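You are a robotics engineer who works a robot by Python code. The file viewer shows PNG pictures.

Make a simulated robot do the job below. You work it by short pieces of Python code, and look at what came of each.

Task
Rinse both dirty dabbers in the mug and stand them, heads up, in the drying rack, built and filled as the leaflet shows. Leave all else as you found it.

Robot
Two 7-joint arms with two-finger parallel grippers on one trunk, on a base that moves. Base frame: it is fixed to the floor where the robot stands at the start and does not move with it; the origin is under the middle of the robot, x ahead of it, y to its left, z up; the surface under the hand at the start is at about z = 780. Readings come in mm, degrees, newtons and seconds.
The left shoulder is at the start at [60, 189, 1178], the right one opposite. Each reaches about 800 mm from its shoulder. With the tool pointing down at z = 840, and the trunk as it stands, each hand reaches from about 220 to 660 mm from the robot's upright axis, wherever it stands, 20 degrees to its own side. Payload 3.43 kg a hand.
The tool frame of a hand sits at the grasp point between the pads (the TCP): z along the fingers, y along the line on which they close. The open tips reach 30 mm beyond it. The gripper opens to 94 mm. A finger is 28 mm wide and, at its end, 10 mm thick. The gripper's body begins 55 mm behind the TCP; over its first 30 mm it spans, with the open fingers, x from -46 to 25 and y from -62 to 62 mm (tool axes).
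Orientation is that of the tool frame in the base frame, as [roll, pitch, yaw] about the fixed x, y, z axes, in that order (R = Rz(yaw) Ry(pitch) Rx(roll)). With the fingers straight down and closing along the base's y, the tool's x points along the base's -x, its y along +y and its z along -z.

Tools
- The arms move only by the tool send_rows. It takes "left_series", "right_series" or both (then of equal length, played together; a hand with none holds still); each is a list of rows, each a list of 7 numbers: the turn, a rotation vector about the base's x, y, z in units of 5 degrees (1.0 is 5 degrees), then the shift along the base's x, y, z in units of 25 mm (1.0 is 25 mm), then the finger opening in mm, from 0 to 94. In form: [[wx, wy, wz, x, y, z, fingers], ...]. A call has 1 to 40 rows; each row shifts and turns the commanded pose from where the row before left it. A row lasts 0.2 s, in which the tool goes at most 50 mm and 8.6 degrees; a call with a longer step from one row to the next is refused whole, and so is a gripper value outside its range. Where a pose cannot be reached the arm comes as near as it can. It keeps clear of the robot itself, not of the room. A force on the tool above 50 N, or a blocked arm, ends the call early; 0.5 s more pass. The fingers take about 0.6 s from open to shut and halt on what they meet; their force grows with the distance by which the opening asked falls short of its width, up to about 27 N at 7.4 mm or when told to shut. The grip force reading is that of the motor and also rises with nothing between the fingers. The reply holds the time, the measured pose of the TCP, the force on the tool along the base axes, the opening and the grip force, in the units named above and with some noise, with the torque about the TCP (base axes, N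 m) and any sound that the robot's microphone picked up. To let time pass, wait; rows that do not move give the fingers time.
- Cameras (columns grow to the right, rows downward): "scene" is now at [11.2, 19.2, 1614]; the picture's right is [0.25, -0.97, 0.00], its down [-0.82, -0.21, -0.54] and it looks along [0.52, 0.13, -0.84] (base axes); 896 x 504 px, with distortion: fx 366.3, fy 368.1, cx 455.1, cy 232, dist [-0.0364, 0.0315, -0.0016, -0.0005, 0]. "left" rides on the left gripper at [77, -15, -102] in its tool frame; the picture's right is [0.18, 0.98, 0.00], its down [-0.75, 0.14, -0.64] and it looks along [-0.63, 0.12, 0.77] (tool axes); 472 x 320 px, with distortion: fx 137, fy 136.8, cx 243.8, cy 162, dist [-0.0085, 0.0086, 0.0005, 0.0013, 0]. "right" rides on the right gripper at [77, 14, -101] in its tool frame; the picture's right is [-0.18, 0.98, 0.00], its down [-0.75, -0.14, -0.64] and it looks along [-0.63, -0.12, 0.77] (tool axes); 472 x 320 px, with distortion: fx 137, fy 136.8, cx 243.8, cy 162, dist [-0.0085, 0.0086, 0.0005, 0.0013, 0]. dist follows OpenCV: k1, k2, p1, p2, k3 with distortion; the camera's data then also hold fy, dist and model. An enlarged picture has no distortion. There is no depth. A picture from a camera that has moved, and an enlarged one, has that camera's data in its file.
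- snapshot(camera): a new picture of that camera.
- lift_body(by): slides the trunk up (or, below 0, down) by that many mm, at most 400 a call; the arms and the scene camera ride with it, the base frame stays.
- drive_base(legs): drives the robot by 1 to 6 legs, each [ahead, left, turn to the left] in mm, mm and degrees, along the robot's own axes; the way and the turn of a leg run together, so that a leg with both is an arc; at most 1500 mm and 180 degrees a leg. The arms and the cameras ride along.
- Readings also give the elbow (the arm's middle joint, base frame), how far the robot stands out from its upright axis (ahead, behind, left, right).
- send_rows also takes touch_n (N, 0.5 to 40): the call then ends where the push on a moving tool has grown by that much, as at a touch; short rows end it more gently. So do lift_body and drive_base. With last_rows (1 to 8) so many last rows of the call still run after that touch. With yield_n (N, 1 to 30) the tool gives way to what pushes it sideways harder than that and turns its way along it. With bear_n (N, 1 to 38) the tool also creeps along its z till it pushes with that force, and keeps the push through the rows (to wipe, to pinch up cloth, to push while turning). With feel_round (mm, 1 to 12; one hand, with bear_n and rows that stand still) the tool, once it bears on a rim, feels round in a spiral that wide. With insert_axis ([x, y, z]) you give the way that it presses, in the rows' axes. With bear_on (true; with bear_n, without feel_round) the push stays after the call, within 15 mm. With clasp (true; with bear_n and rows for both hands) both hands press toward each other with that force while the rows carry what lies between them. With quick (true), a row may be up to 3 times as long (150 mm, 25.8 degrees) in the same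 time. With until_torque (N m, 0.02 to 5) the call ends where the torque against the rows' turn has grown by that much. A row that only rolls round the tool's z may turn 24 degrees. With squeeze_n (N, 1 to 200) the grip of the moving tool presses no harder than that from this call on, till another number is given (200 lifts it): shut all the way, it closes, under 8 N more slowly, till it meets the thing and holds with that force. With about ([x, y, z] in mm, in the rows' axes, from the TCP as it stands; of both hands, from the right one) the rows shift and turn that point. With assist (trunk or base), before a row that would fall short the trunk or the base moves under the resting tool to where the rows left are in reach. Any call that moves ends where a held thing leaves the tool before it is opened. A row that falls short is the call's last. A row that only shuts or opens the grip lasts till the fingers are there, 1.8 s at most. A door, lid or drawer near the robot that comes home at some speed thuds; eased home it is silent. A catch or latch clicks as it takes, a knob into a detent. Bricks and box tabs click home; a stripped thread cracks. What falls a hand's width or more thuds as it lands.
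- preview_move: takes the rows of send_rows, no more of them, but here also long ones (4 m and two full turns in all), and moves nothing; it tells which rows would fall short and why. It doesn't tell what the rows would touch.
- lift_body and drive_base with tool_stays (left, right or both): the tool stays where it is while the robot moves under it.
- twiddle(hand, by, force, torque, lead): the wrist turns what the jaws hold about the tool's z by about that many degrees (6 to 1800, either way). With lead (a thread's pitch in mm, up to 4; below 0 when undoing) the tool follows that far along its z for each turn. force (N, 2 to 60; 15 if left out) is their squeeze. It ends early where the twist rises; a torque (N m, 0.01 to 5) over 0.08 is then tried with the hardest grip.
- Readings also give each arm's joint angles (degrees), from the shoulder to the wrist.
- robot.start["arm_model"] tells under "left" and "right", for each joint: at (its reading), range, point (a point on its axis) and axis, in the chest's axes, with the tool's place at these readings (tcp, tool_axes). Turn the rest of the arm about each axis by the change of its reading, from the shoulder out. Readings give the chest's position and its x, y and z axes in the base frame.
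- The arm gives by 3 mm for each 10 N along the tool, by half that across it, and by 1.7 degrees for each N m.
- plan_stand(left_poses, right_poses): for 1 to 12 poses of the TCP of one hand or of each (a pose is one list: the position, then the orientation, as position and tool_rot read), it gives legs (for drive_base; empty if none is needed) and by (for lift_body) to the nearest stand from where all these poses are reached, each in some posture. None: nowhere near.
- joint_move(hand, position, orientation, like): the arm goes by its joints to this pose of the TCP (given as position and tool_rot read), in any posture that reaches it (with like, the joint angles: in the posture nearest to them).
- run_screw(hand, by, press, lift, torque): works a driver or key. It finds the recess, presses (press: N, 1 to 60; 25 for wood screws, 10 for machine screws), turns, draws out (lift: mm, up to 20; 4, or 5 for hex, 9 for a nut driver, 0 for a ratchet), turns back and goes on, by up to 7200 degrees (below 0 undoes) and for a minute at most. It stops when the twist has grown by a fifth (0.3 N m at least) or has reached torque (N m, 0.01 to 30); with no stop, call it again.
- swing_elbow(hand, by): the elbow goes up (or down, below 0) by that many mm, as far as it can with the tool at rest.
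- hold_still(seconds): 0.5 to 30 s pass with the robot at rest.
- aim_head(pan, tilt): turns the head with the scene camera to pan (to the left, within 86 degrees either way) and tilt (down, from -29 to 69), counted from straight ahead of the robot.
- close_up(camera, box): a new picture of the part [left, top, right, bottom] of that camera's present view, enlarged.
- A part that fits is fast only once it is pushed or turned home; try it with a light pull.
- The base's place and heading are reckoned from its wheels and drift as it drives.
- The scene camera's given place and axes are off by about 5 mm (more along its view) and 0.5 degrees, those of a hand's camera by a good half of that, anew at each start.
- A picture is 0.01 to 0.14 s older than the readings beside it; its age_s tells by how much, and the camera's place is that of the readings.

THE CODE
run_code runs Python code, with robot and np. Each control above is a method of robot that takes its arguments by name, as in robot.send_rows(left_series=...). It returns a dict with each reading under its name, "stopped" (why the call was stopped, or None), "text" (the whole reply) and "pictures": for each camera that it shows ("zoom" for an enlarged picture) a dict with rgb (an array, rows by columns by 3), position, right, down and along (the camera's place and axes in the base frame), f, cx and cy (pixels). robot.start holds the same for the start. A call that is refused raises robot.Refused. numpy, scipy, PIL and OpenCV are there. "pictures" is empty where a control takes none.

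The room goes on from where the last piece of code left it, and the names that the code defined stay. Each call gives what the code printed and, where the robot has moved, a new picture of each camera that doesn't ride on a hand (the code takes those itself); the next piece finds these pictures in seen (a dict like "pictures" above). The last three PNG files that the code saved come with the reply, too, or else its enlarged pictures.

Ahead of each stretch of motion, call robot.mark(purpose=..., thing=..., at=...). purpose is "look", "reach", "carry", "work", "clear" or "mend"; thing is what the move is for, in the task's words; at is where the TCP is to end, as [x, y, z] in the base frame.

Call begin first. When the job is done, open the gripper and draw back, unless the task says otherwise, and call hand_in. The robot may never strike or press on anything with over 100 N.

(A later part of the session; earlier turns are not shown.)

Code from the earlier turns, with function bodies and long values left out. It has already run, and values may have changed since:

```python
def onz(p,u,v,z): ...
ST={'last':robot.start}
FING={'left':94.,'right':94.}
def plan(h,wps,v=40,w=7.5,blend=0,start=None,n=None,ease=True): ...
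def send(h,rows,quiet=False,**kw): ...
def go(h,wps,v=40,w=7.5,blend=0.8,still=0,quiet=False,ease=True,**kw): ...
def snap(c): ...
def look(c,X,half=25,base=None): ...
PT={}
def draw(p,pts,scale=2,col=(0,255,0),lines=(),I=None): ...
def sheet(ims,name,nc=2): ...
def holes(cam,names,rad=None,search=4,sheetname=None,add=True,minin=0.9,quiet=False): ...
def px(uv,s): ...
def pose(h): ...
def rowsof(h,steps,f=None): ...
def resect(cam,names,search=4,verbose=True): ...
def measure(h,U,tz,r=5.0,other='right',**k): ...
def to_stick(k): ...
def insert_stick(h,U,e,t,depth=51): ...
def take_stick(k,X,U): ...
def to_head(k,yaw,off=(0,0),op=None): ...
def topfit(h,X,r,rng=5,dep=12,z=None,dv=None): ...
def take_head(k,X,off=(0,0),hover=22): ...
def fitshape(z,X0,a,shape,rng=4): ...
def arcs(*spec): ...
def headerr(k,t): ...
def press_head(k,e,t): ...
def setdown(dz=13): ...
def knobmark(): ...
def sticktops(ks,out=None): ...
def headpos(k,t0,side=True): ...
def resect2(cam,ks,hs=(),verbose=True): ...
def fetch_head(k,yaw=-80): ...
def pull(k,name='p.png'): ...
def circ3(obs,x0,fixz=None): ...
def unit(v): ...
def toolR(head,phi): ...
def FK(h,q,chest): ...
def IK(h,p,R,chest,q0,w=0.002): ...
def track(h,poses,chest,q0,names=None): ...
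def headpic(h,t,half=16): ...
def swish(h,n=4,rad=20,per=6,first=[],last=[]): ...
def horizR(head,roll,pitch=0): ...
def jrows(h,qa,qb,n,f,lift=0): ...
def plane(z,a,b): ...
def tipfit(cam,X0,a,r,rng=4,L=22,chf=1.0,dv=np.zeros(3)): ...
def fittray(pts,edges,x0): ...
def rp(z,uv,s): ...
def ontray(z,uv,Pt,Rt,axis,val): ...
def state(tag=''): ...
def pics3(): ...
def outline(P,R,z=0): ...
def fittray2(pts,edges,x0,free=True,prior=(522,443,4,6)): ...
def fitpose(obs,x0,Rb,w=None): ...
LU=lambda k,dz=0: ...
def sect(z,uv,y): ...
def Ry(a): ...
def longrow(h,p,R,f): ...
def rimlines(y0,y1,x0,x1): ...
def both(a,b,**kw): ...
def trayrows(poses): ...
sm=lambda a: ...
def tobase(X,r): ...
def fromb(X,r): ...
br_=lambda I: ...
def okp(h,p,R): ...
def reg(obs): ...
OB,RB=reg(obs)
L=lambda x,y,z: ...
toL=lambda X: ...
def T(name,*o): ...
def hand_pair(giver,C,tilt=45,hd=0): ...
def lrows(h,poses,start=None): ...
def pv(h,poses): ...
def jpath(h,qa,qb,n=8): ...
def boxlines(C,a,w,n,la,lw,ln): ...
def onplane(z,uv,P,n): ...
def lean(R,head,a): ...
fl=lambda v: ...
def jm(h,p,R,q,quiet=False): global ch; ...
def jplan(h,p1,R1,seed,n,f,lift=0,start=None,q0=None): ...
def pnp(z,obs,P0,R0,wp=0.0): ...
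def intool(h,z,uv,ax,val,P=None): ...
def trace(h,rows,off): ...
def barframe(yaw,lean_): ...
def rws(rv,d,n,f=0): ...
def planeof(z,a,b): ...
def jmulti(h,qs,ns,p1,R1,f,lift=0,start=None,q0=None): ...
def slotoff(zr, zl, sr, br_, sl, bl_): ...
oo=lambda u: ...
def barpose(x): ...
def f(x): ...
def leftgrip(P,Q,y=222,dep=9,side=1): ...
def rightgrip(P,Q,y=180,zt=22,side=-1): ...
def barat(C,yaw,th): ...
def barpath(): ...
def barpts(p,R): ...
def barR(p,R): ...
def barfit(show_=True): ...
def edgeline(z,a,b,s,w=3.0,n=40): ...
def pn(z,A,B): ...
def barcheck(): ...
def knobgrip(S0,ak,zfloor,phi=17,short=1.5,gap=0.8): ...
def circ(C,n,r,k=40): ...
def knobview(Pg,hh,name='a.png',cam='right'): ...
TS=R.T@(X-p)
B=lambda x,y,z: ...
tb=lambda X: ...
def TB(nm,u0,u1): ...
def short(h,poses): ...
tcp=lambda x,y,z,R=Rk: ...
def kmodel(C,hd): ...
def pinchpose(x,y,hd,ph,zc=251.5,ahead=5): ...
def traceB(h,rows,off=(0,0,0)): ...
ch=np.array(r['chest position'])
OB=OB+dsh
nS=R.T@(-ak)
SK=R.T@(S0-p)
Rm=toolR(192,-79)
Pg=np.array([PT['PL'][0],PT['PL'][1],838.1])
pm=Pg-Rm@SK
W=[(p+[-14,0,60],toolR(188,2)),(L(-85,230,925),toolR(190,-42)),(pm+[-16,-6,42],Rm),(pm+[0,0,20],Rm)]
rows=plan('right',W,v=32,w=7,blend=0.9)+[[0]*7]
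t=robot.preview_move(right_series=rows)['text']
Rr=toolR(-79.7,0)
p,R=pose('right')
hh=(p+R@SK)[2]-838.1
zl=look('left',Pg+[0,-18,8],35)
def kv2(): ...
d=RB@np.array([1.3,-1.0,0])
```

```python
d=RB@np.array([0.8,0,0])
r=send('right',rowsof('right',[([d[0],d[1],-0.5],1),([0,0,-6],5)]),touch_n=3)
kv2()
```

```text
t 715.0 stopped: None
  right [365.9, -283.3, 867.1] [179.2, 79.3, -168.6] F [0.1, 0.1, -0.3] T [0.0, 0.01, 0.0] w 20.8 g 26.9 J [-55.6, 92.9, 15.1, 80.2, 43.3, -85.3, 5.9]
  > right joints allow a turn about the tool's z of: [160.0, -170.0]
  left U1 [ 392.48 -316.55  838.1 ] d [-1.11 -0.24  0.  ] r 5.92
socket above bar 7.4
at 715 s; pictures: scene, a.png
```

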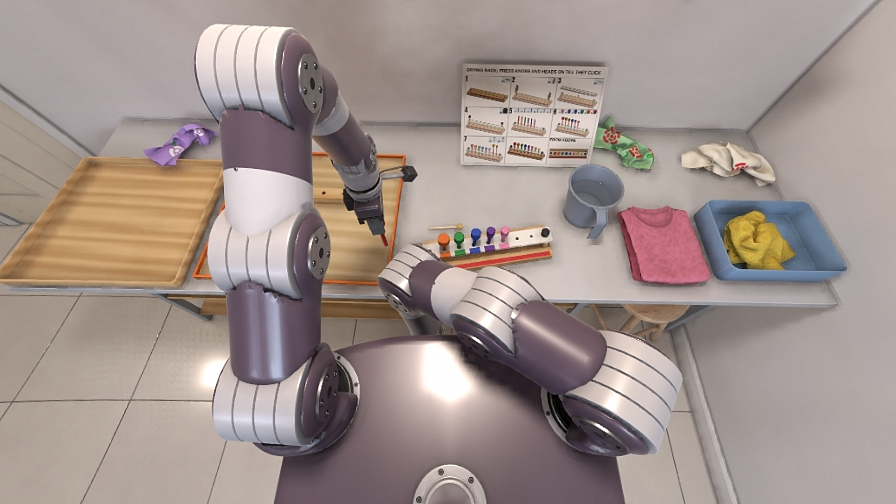

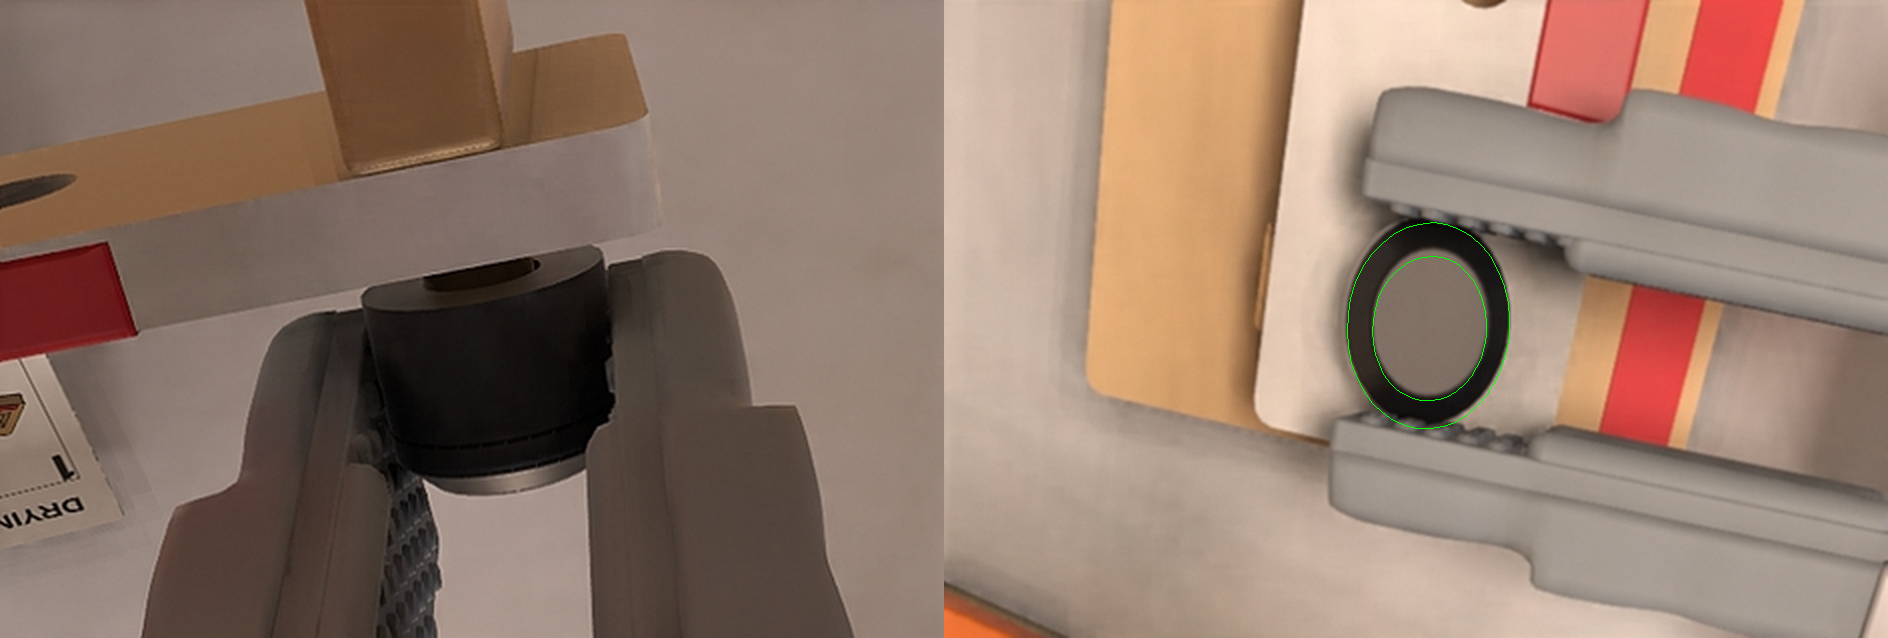

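```python
robot.mark(purpose='work',thing='left knob (press till it clicks)',at=fl(pm))
r=send('right',rowsof('right',[([0,0,-9],7),([0,0,0],2)]),touch_n=20)
kv2()
```

```text
t 717.1 stopped: None
  right [366.3, -281.5, 861.4] [179.3, 79.6, -168.7] F [0.0, -0.8, 8.5] T [-0.03, -0.1, -0.05] w 20.8 g 27.3 J [-55.8, 94.6, 14.7, 78.3, 43.6, -85.0, 5.5]
  > right joints allow a turn about the tool's z of: [140.0, -170.0]
  > heard: snap
  left U1 [ 392.76 -314.88  838.1 ] d [-0.83  1.43  0.  ] r 5.92
socket above bar 1.3
at 717 s; pictures: scene, a.png
```

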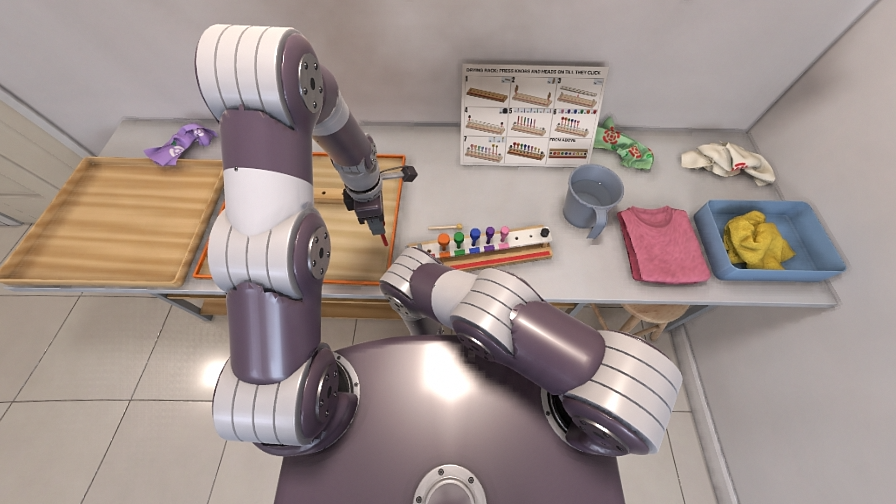

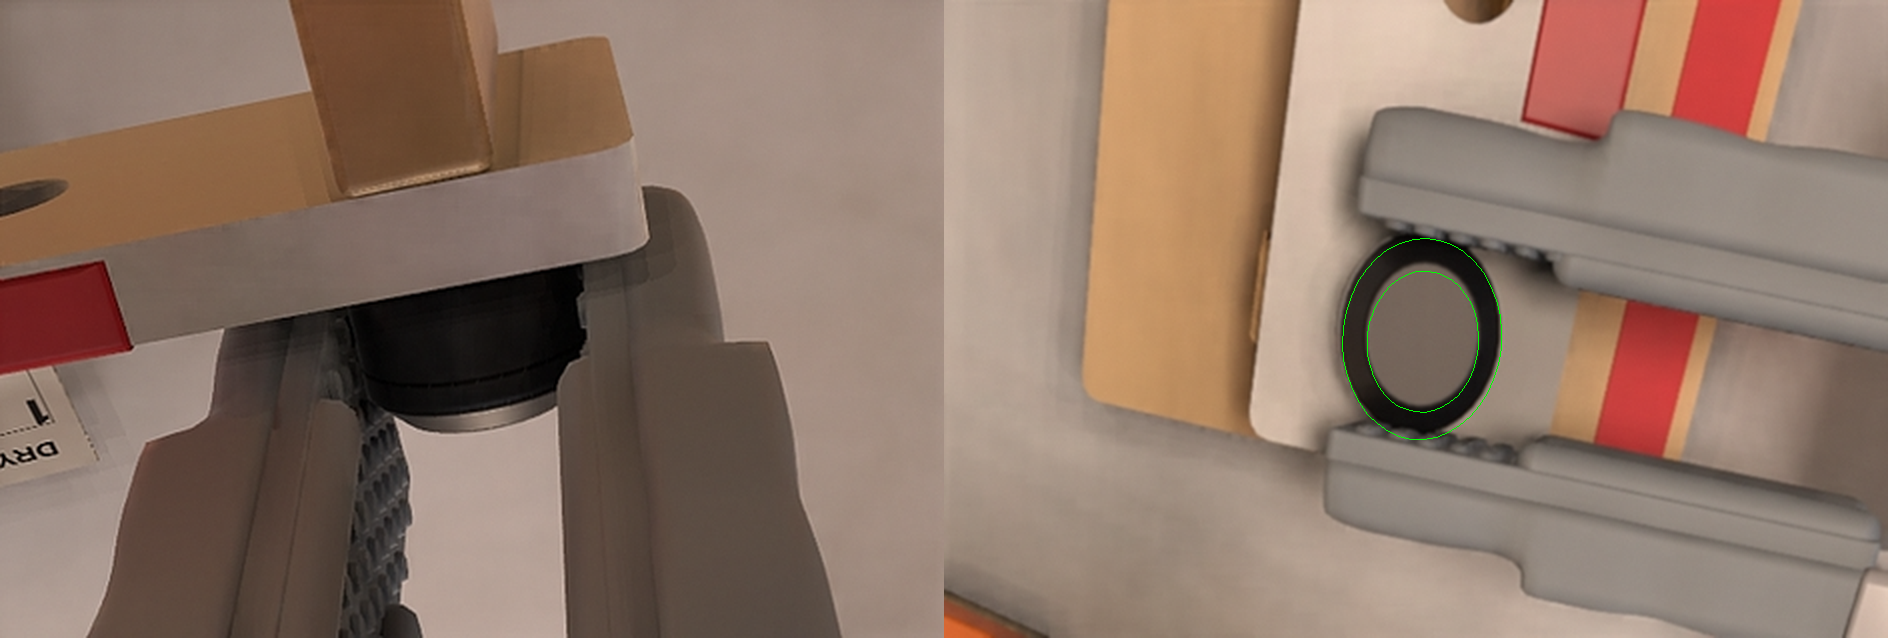

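```python
robot.mark(purpose='work',thing='left knob (light pull to check)',at=fl(pm+[0,0,4]))
z0=look('right',Pg+[0,0,-10],35)
r=send('right',rowsof('right',[([0,0,5],4),([0,0,0],2)]),touch_n=5)
z1=look('right',Pg+[0,0,-10],35)
sheet([draw(z0,[],2),draw(z1,[],2)],'a.png')
```

```text
t 718.4 stopped: None
  right [365.3, -282.8, 862.7] [-179.2, 78.9, -167.3] F [0.7, -1.6, -2.6] T [-0.16, 0.03, -0.07] w 20.8 g 27.3 J [-56.0, 93.6, 15.0, 79.3, 43.9, -84.8, 5.5]
  > right joints allow a turn about the tool's z of: [150.0, -170.0]
at 718 s; pictures: scene, a.png
```

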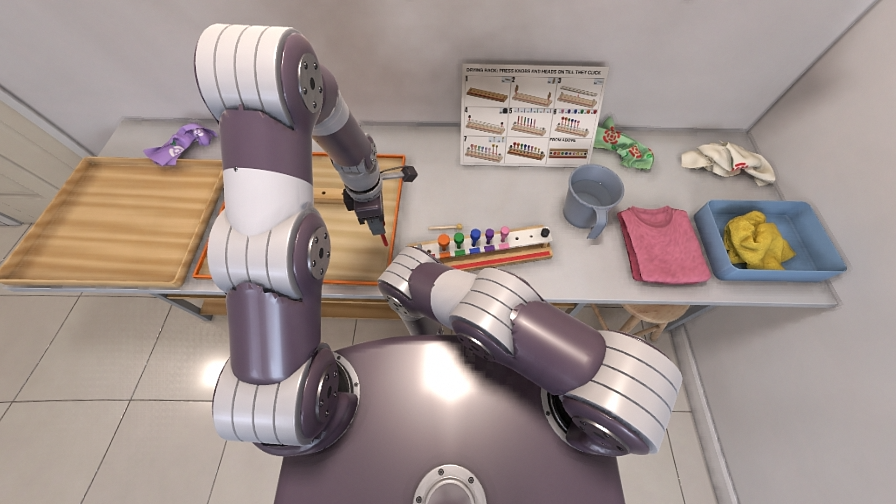

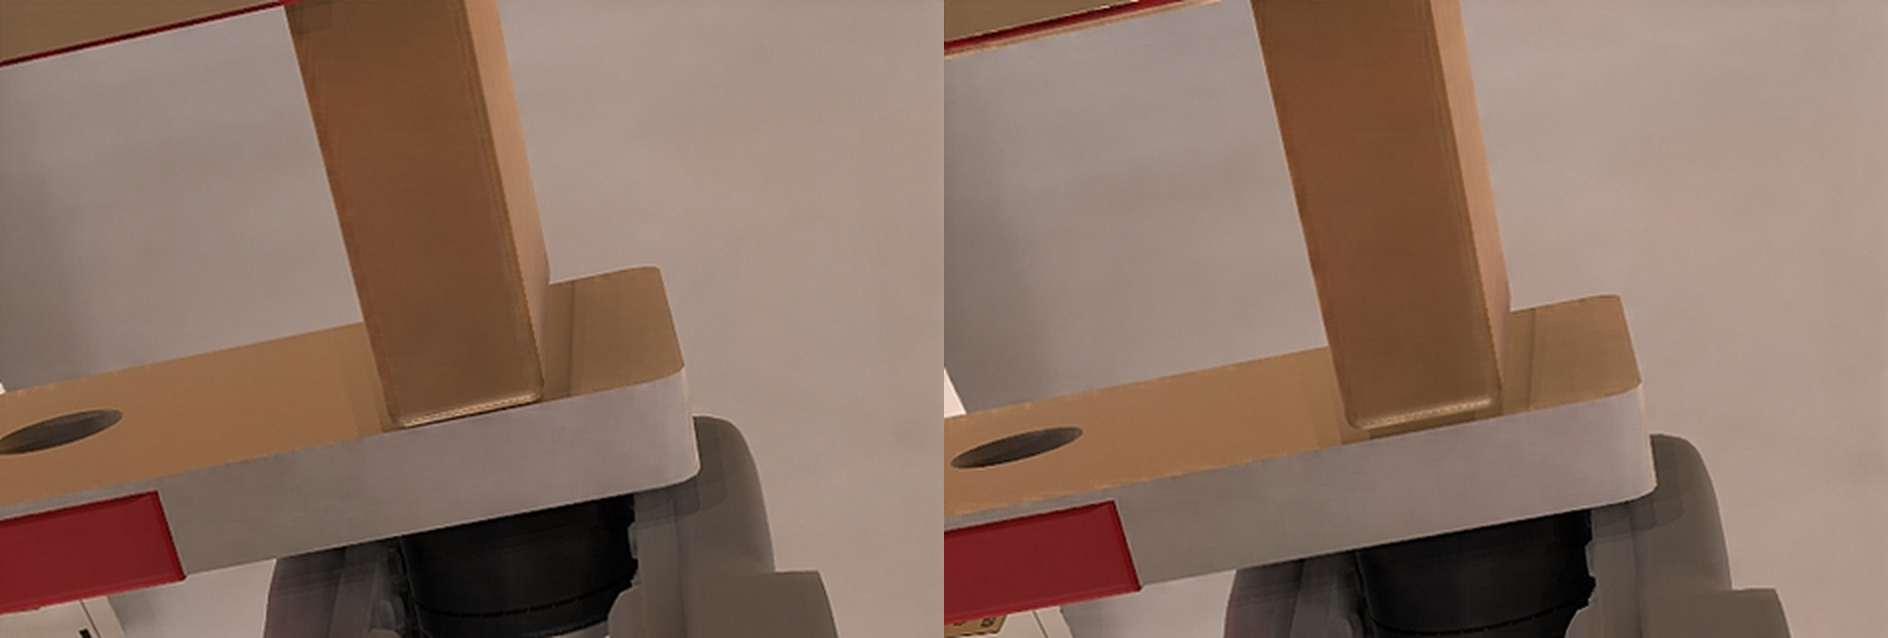

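```python
r=send('right',rowsof('right',[([0,0,-3.2],3),([0,0,0],2)]),touch_n=6)
zs=snap('scene');zd=look('scene',np.array([502,-355,783.]),60,zs);draw(zd,[],2).save('a.png')
```

```text
t 719.6 stopped: None
  right [365.2, -281.2, 861.0] [-179.4, 79.3, -167.3] F [1.7, -2.5, 4.7] T [-0.2, -0.07, -0.06] w 20.8 g 27.2 J [-56.0, 94.1, 14.9, 78.7, 44.0, -84.9, 5.3]
  > right joints allow a turn about the tool's z of: [130.0, -170.0]
at 720 s; pictures: scene, a.png
```

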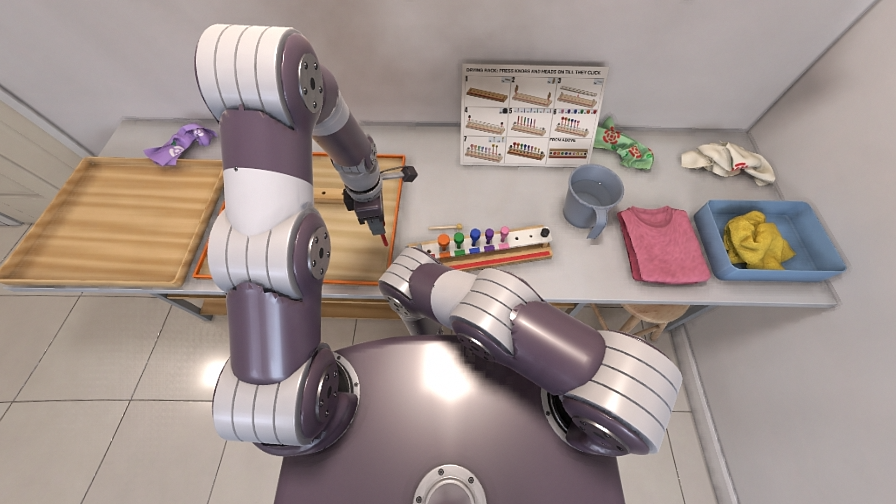

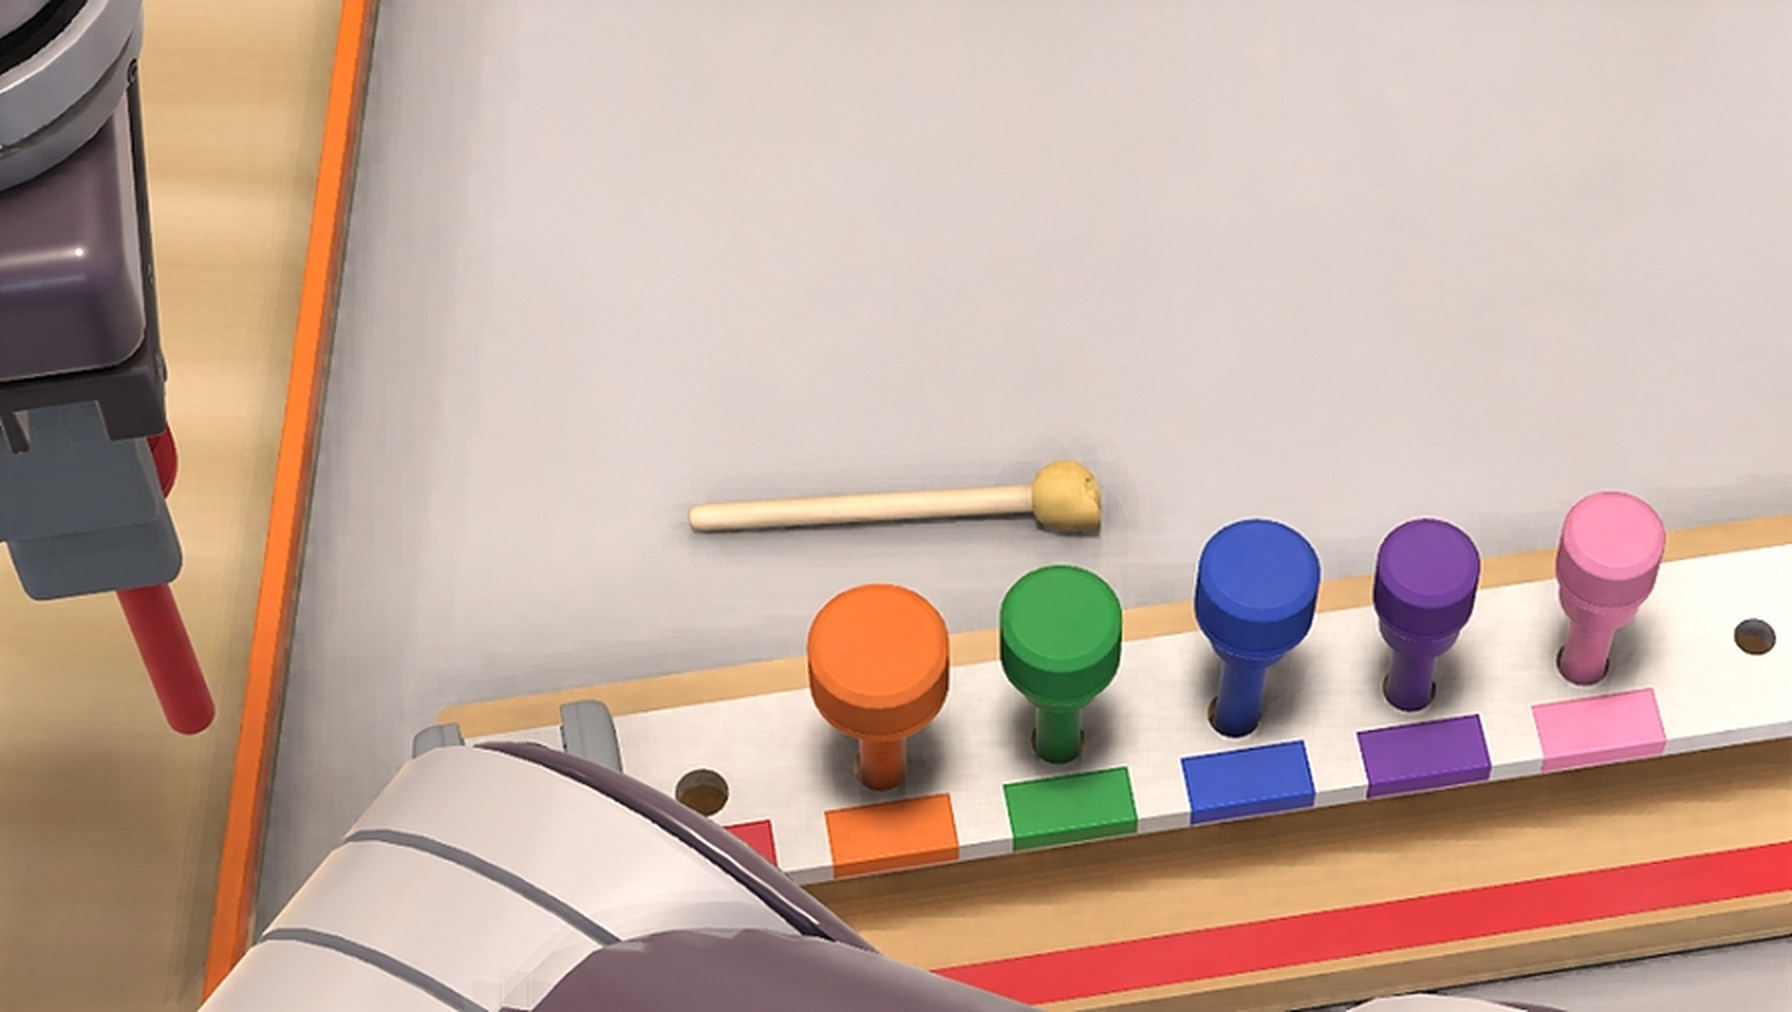

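```python
Dt=onz(zd,*px((689,519),2),783.2);Df=onz(zd,*px((1033,499),2),788.5);De=onz(zd,*px((1101,497),2),789.5);print(Dt,Df,De,np.linalg.norm(Dt-Df));hdD=np.degrees(np.arctan2(*(Dt-Df)[1::-1]));print(hdD)
p,R=pose('right');FING['right']=36.
pb=p-R[:,2]*45+[0,0,25]
r0=[[0,0,0,0,0,0,28.],[0,0,0,0,0,0,36.]]+plan('right',[(p-R[:,2]*20+[0,0,14],R,36),(pb,R,36)],v=20,n=3,ease=False)
qb,e=IK('right',pb,R,ch,np.array(ST['last']['right_joint angles']))
WAIT=np.array([490,-590,985.])
r1=jplan('right',WAIT,toolR(hdD,20),[10,60,0,110,70,22,0],16,22,lift=45,start=(pb,R),q0=qb)
rowsR=r0+r1;trace('right',rowsR,(0,0,30));trace('right',rowsR,(77,14,-101))
pU=PT['U1']+[0,0,14]-Rr@TS
rl=plan('left',[(pU+[0,0,45],Rr),(pU,Rr)],v=16,blend=1.5,n=11)
rowsL=[[0]*7]*(len(rowsR)-len(rl))+rl
print(robot.preview_move(right_series=rowsR,left_series=rowsL)['text'][:500]);trace('left',rowsL,TS)
```

```text
[ 495.82 -304.55  783.2 ] [ 499.64 -388.44  788.5 ] [ 499.86 -404.97  789.5 ] 84.14058134069415
92.6025607333652
right to [10.0, 70.0, -10.0, 82.0, 28.0, 45.0, 56.0] err 0.0 max step 36 10.7 min z 885
[  8. 358. 857.] [  8. 358. 857.] [ -6. 358. 869.] [-20. 357. 880.] [-36. 357. 890.] [-23. 348. 885.] [ -0. 331. 877.] [ 20. 314. 871.] [ 37. 296. 867.] [ 51. 279. 866.] [ 64. 261. 867.] [ 74. 242. 870.] [ 82. 222. 875.] [ 87. 201. 881.] [ 90. 178. 890.] [ 89. 153. 900.] [ 84. 127. 911.] [ 76.  99. 924.] [ 64.  70. 940.] [ 52.  50. 951.] [ 47.  41. 957.] 
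[-135.  368.  805.] [-135.  368.  805.] [-149.  367.  818.] [-164.  367.  829.] [-179.  366.  839.] [-169.  367.  844.] [-147.  368.  856.] [-124.  366.  871.] [-100.  362.  888.] [-75. 354. 907.] [-51. 342. 927.] [-27. 326. 948.] [ -5. 305. 969.] [ 16. 281. 990.] [  34.  252. 1010.] [  48.  220. 1030.] [  59.  185. 1050.] [  65.  147. 1069.] [  67.  107. 1088.] [  66.   79. 1101.] [  64.   67. 1106.] 
right hand would fall short: row 4, 5 (row 4: the arm would meet the robot's body; short by 17.0 mm and 0.0 degrees; another posture of the arm reaches the last pose; with assist the robot looks for a place from which the rows are in reach)
[ -5. 421. 913.] [ -5. 421. 913.] [ -5. 421. 913.] [ -5. 421. 913.] [ -5. 421. 913.] [ -5. 421. 913.] [ -5. 421. 913.] [ -5. 421. 913.] [ -5. 421. 913.] [ -5. 421. 913.] [ -5. 413. 912.] [ -4. 397. 909.] [ -4. 382. 907.] [ -3. 366. 905.] [ -2. 351. 902.] [ -1. 336. 899.] [ -1. 325. 893.] [ -1. 319. 882.] [ -1. 318. 868.] [ -1. 318. 857.] [ -1. 318. 852.]
at 720 s; pictures: scene
```

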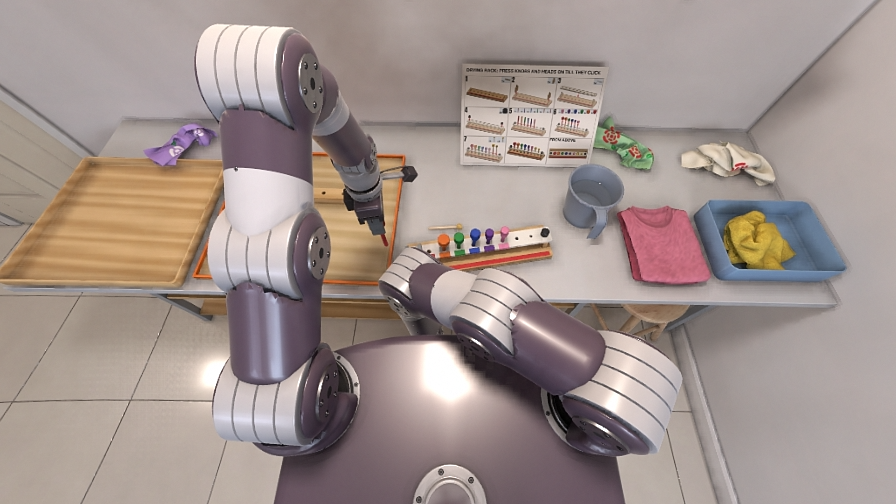

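```python
W=[(p+[0,0,32],R,36),(p+[0,-20,90],toolR(190,-64),34),(L(-45,200,985),toolR(188,-15),28),(L(-10,120,990),toolR(165,14),24),(WAIT,toolR(hdD,20),22)]
r1=plan('right',W,v=34,w=7.5,blend=0.7)
rowsR=[[0,0,0,0,0,0,28.],[0,0,0,0,0,0,36.]]+r1;print(len(rowsR))
rl=plan('left',[(pU+[0,0,45],Rr),(pU,Rr)],v=16,blend=1.5,n=11)
rowsL=[[0]*7]*(len(rowsR)-len(rl))+rl
trace('right',rowsR,(0,0,30));trace('right',rowsR,(77,14,-101))
print(robot.preview_move(right_series=rowsR,left_series=rowsL)['text'][:500])
```

```text
28
[  8. 358. 857.] [  8. 358. 857.] [  8. 358. 873.] [  7. 353. 902.] [  4. 343. 925.] [ -0. 328. 939.] [ -5. 307. 941.] [-11. 286. 943.] [-17. 266. 946.] [-23. 245. 949.] [-29. 224. 952.] [-35. 204. 955.] [-34. 187. 956.] [-30. 171. 957.] [-26. 156. 958.] [-22. 141. 959.] [-17. 126. 960.] [-12. 117. 961.] [ -6. 109. 960.] [  1. 100. 960.] [  7.  92. 959.] [ 13.  84. 959.] [ 20.  76. 958.] [ 27.  67. 958.] [ 33.  59. 958.] [ 40.  50. 957.] [ 45.  44. 957.] [ 47.  41. 957.] 
[-135.  368.  805.] [-135.  368.  805.] [-135.  368.  822.] [-140.  363.  860.] [-147.  356.  903.] [-152.  343.  936.] [-156.  323.  958.] [-158.  303.  979.] [-158.  283. 1000.] [-156.  262. 1021.] [-152.  242. 1041.] [-145.  222. 1059.] [-131.  209. 1072.] [-113.  198. 1082.] [ -94.  185. 1091.] [ -74.  172. 1099.] [ -53.  158. 1105.] [ -40.  150. 1107.] [ -29.  144. 1107.] [ -18.  137. 1107.] [  -6.  129. 1107.] [   6.  121. 1107.] [  18.  111. 1107.] [  30.  101. 1107.] [  42.   91. 1107.] [  53.   79. 1106.] [  61.   70. 1106.] [  64.   67. 1106.] 
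right hand would fall short: row 14, 15, 16, 17, 18, 20, 22, 24, 25, 26 (row 14: the arm can't take that pose from this posture; short by 16.0 mm and 6.0 degrees; another posture of the arm reaches the last pose; with assist the robot looks for a place from which the rows are in reach)
at 720 s; pictures: scene
```

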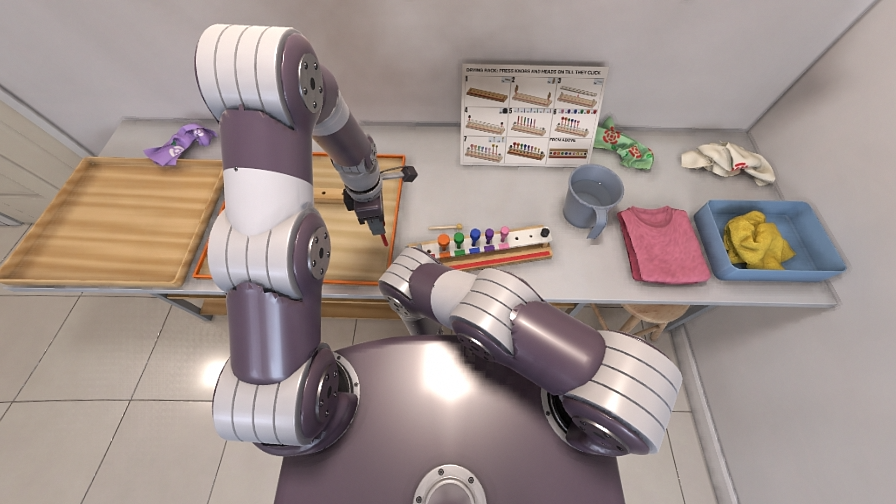

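```python
pb=p+[-2,-35,125];Rb=toolR(190,-62)
r0=plan('right',[(p+[0,0,32],R,36),(pb,Rb,34)],v=30,n=5,ease=False,blend=0.6)
qb=track('right',[(pb,Rb)],ch,ST['last']['right_joint angles'])
r1=jplan('right',WAIT,toolR(hdD,20),[10,70,-10,82,28,45,56],18,22,lift=25,start=(pb,Rb),q0=qb)
rowsR=[[0,0,0,0,0,0,28.],[0,0,0,0,0,0,36.]]+r0+r1;print(len(rowsR))
rowsL=[[0]*7]*(len(rowsR)-len(rl))+rl
trace('right',rowsR,(0,0,30));trace('right',rowsR,(77,14,-101))
print(robot.preview_move(right_series=rowsR,left_series=rowsL)['text'][:500])
```

```text
right 0 [-51.0, 59.0, 17.0, 113.0, 38.0, -69.0, 7.0] err 0.0 worst 0.0
right to [10.0, 70.0, -10.0, 82.0, 28.0, 45.0, 56.0] err 0.0 max step 24 8.2 min z 949
25
[  8. 358. 857.] [  8. 358. 857.] [  8. 357. 883.] [  6. 351. 906.] [  3. 342. 928.] [  0. 332. 951.] [ -3. 323. 973.] [  4. 315. 967.] [ 16. 300. 956.] [ 26. 285. 947.] [ 36. 270. 940.] [ 44. 255. 933.] [ 51. 240. 929.] [ 57. 225. 925.] [ 62. 209. 923.] [ 66. 193. 922.] [ 69. 177. 922.] [ 71. 159. 923.] [ 71. 141. 926.] [ 70. 123. 929.] [ 67. 103. 934.] [ 62.  83. 941.] [ 55.  62. 948.] [ 50.  48. 954.] [ 47.  41. 957.] 
[-135.  368.  805.] [-135.  368.  805.] [-135.  367.  831.] [-140.  361.  864.] [-146.  354.  898.] [-151.  346.  932.] [-155.  338.  967.] [-147.  337.  968.] [-132.  335.  971.] [-116.  331.  976.] [-99. 326. 983.] [-82. 319. 990.] [-65. 310. 998.] [ -48.  299. 1008.] [ -31.  285. 1017.] [ -14.  269. 1027.] [   2.  251. 1037.] [  16.  230. 1047.] [  29.  207. 1057.] [  41.  182. 1067.] [  50.  156. 1077.] [  57.  127. 1086.] [  62.   97. 1096.] [  64.   76. 1103.] [  64.   67. 1106.] 
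every row is in reach
at 720 s; pictures: scene
```

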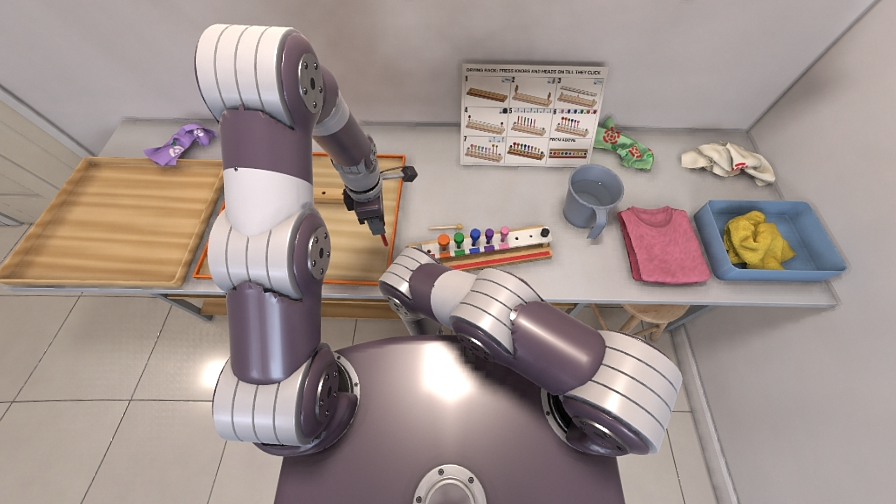

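```python
r1=jplan('right',WAIT,toolR(hdD,20),[10,70,-10,82,28,45,56],18,22,lift=42,start=(pb,Rb),q0=qb)
rowsR=[[0,0,0,0,0,0,28.],[0,0,0,0,0,0,36.]]+r0+r1
t=robot.preview_move(right_series=rowsR,left_series=rowsL)['text'];print(t[:300])
if 'every row' in t:
    robot.mark(purpose='mend',thing='red stick (over its hole); right hand clears the knob',at=fl(pU))
    r=both(rowsL,rowsR)
    o=holes('scene',['U1','U7','U8'],search=5,add=False,sheetname='b.png',minin=0.7)
    o2=holes('right',['U1','U7','U8'],search=5,add=False,minin=0.7)
    o3=holes('left',['U1','U7','U8'],search=5,add=False,minin=0.7)
    sheet([draw(look(c,PT['U1']+[0,10,5],35),[PT['U1']],2 if c!='scene' else 1) for c in ('left','right','scene')],'a.png')
```

```text
right to [10.0, 70.0, -10.0, 82.0, 28.0, 45.0, 56.0] err 0.0 max step 23 8.2 min z 966
right hand would fall short: row 18, 19, 20, 21 (row 18: the arm can't take that pose from this posture; short by 18.0 mm and 7.0 degrees; another posture of the arm reaches the last pose; with assist the robot looks for a place from which the rows are in reach)
at 720 s; pictures: scene
```

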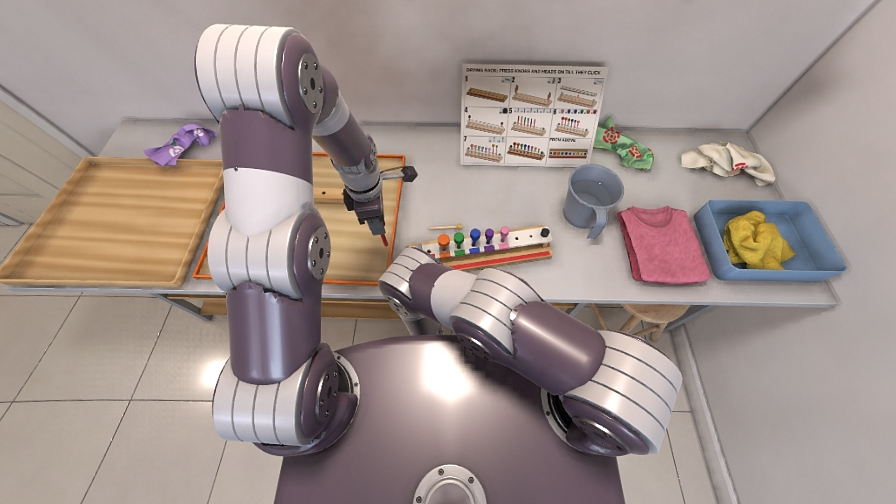

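```python
r1=jplan('right',WAIT,toolR(hdD,20),[10,70,-10,82,28,45,56],18,22,lift=25,start=(pb,Rb),q0=qb)
rowsR=[[0,0,0,0,0,0,28.],[0,0,0,0,0,0,36.]]+r0+r1
t=robot.preview_move(right_series=rowsR,left_series=rowsL)['text'];print(t[:300])
if 'every row' in t:
    robot.mark(purpose='mend',thing='red stick (over its hole); right hand clears the knob',at=fl(pU))
    r=both(rowsL,rowsR)
    o=holes('scene',['U1','U7','U8'],search=5,add=False,sheetname='b.png',minin=0.7)
    o2=holes('right',['U1','U7','U8'],search=5,add=False,minin=0.7)
    o3=holes('left',['U1','U7','U8'],search=5,add=False,minin=0.7)
    sheet([draw(look(c,PT['U1']+[0,10,5],35),[PT['U1']],2 if c!='scene' else 1) for c in ('left','right','scene')],'a.png')
```

```text
right to [10.0, 70.0, -10.0, 82.0, 28.0, 45.0, 56.0] err 0.0 max step 24 8.2 min z 949
every row is in reach
t 727.3 stopped: None
  left [395.8, -313.2, 976.3] [-179.9, 0.3, -79.8] F [-0.3, -0.4, 0.0] T [-0.03, -0.04, 0.02] w 29.0 g 15.5 J [-17.6, 60.5, -10.7, 109.4, -0.9, 20.7, 117.9]
  right [489.9, -590.0, 980.7] [-179.9, -20.2, 92.1] F [-0.2, 0.7, 0.2] T [0.02, 0.0, 0.02] w 22.5 g 0.1 J [11.1, 70.6, -10.7, 83.5, 28.4, 44.9, 55.6]
  > left joints allow a turn about the tool's z of: [290.0, -50.0]
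  > right joints allow a turn about the tool's z of: [110.0, -220.0]
  scene U1 [ 393.55 -315.63  838.1 ] d [-0.03  0.68  0.  ] r 5.93
  scene U7 [ 436.38 -551.87  838.1 ] d [0.14 0.66 0.  ] r 4.70
  scene U8 [ 443.46 -591.26  838.1 ] d [0.   0.67 0.  ] r 4.00
  right U7 [ 436.8  -550.99  838.1 ] d [0.56 1.54 0.  ] r 4.76
  left U1 [ 392.37 -314.57  838.1 ] d [-1.22  1.74  0.  ] r 5.83
at 727 s; pictures: scene, b.png, a.png
```

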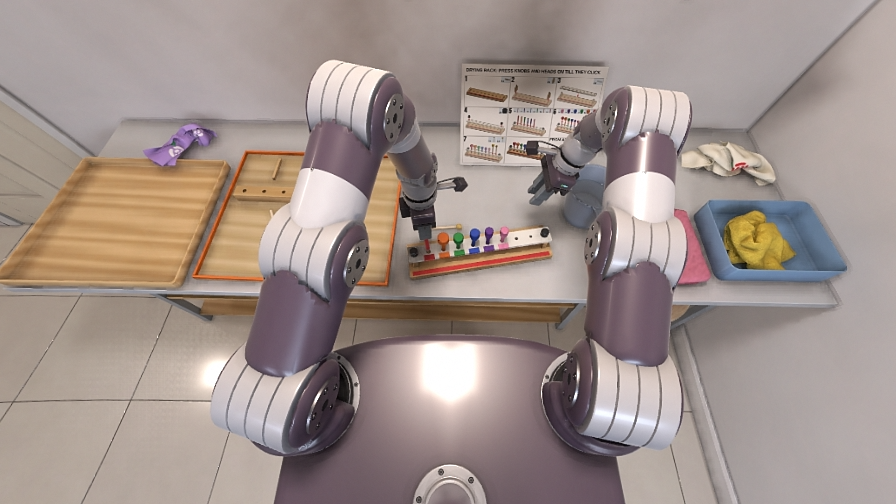

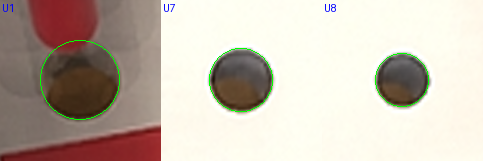

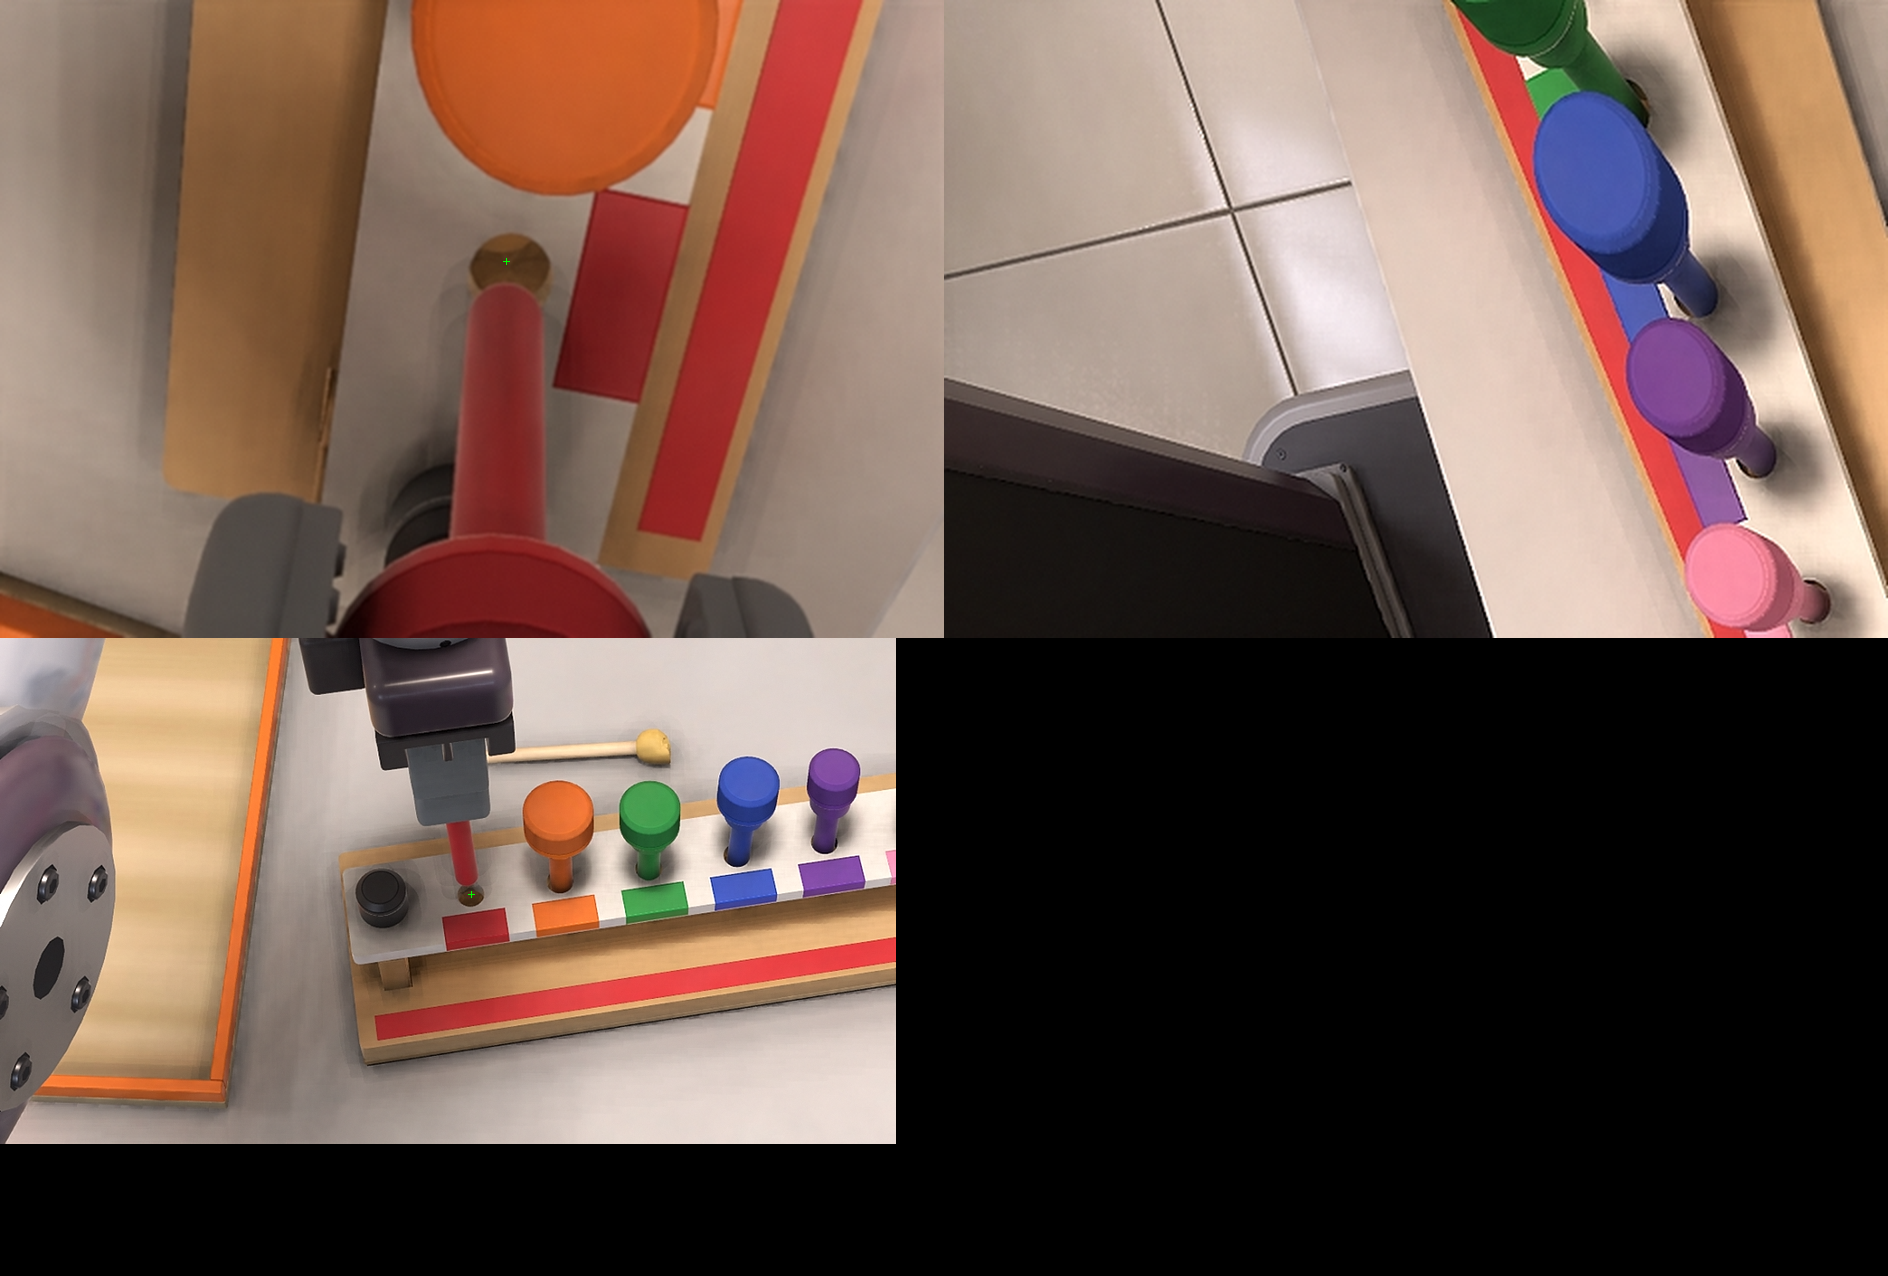

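```python
dsh=np.array([0.03,0.67,0]);OB=OB+dsh
for k in PT: PT[k]=PT[k]+dsh
e,t_,m=measure('left','U1',TS,other='scene',names=['U1','U7','U8'])
print(RB.T@e)
```

```text
left dv [ 1.15 -1.   -0.39] fit [-1.1 -2. ] q 0.62
   scene dv [ 0.08 -0.02 -0.03] fit [-1.3  1.1] q 0.74
tip-hole [ 0.87  0.92 15.66] [0.1, 0.1] in tool [  2.08   1.72 122.88]
[ 1.02  0.75 15.66]
at 727 s; pictures: none, as the robot has not moved
```

```python
TS=t_.copy()
robot.mark(purpose='mend',thing='red stick (back into its hole)',at=fl(L(-0.6,317.5,910)))
r=send('left',rowsof('left',[([-e[0]*.8,-e[1]*.8,-7],1),([0,0,-5],1),([0,0,0],2)]))
e,t_,m=measure('left','U1',TS,other='scene',names=['U7','U8'])
sheet([draw(look(c,PT['U1']+[0,0,3],14),[PT['U1']],2 if c!='scene' else 1) for c in ('left','scene')],'b.png')
```

```text
t 728.2 stopped: None
  left [393.6, -312.6, 963.9] [-179.8, 0.4, -80.0] F [-0.2, -0.4, -0.4] T [-0.02, 0.03, 0.01] w 29.0 g 16.1 J [-17.6, 62.2, -10.0, 108.4, -1.0, 19.3, 118.0]
  > left joints allow a turn about the tool's z of: [290.0, -50.0]
 resect left [] [0.0, 0.0, 0.0, 0.0, 0.0, 0.0] maxres 0.0
   left dv [0. 0. 0.] fit [ 0.  -0.8] q 0.59
   scene dv [0.06 0.07 0.  ] fit [-0.2 -1.7] q 0.67
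tip-hole [-0.86  0.64 -1.19] [0.2, 0.2] in tool [  2.07   1.86 126.09]
at 728 s; pictures: scene, b.png
```

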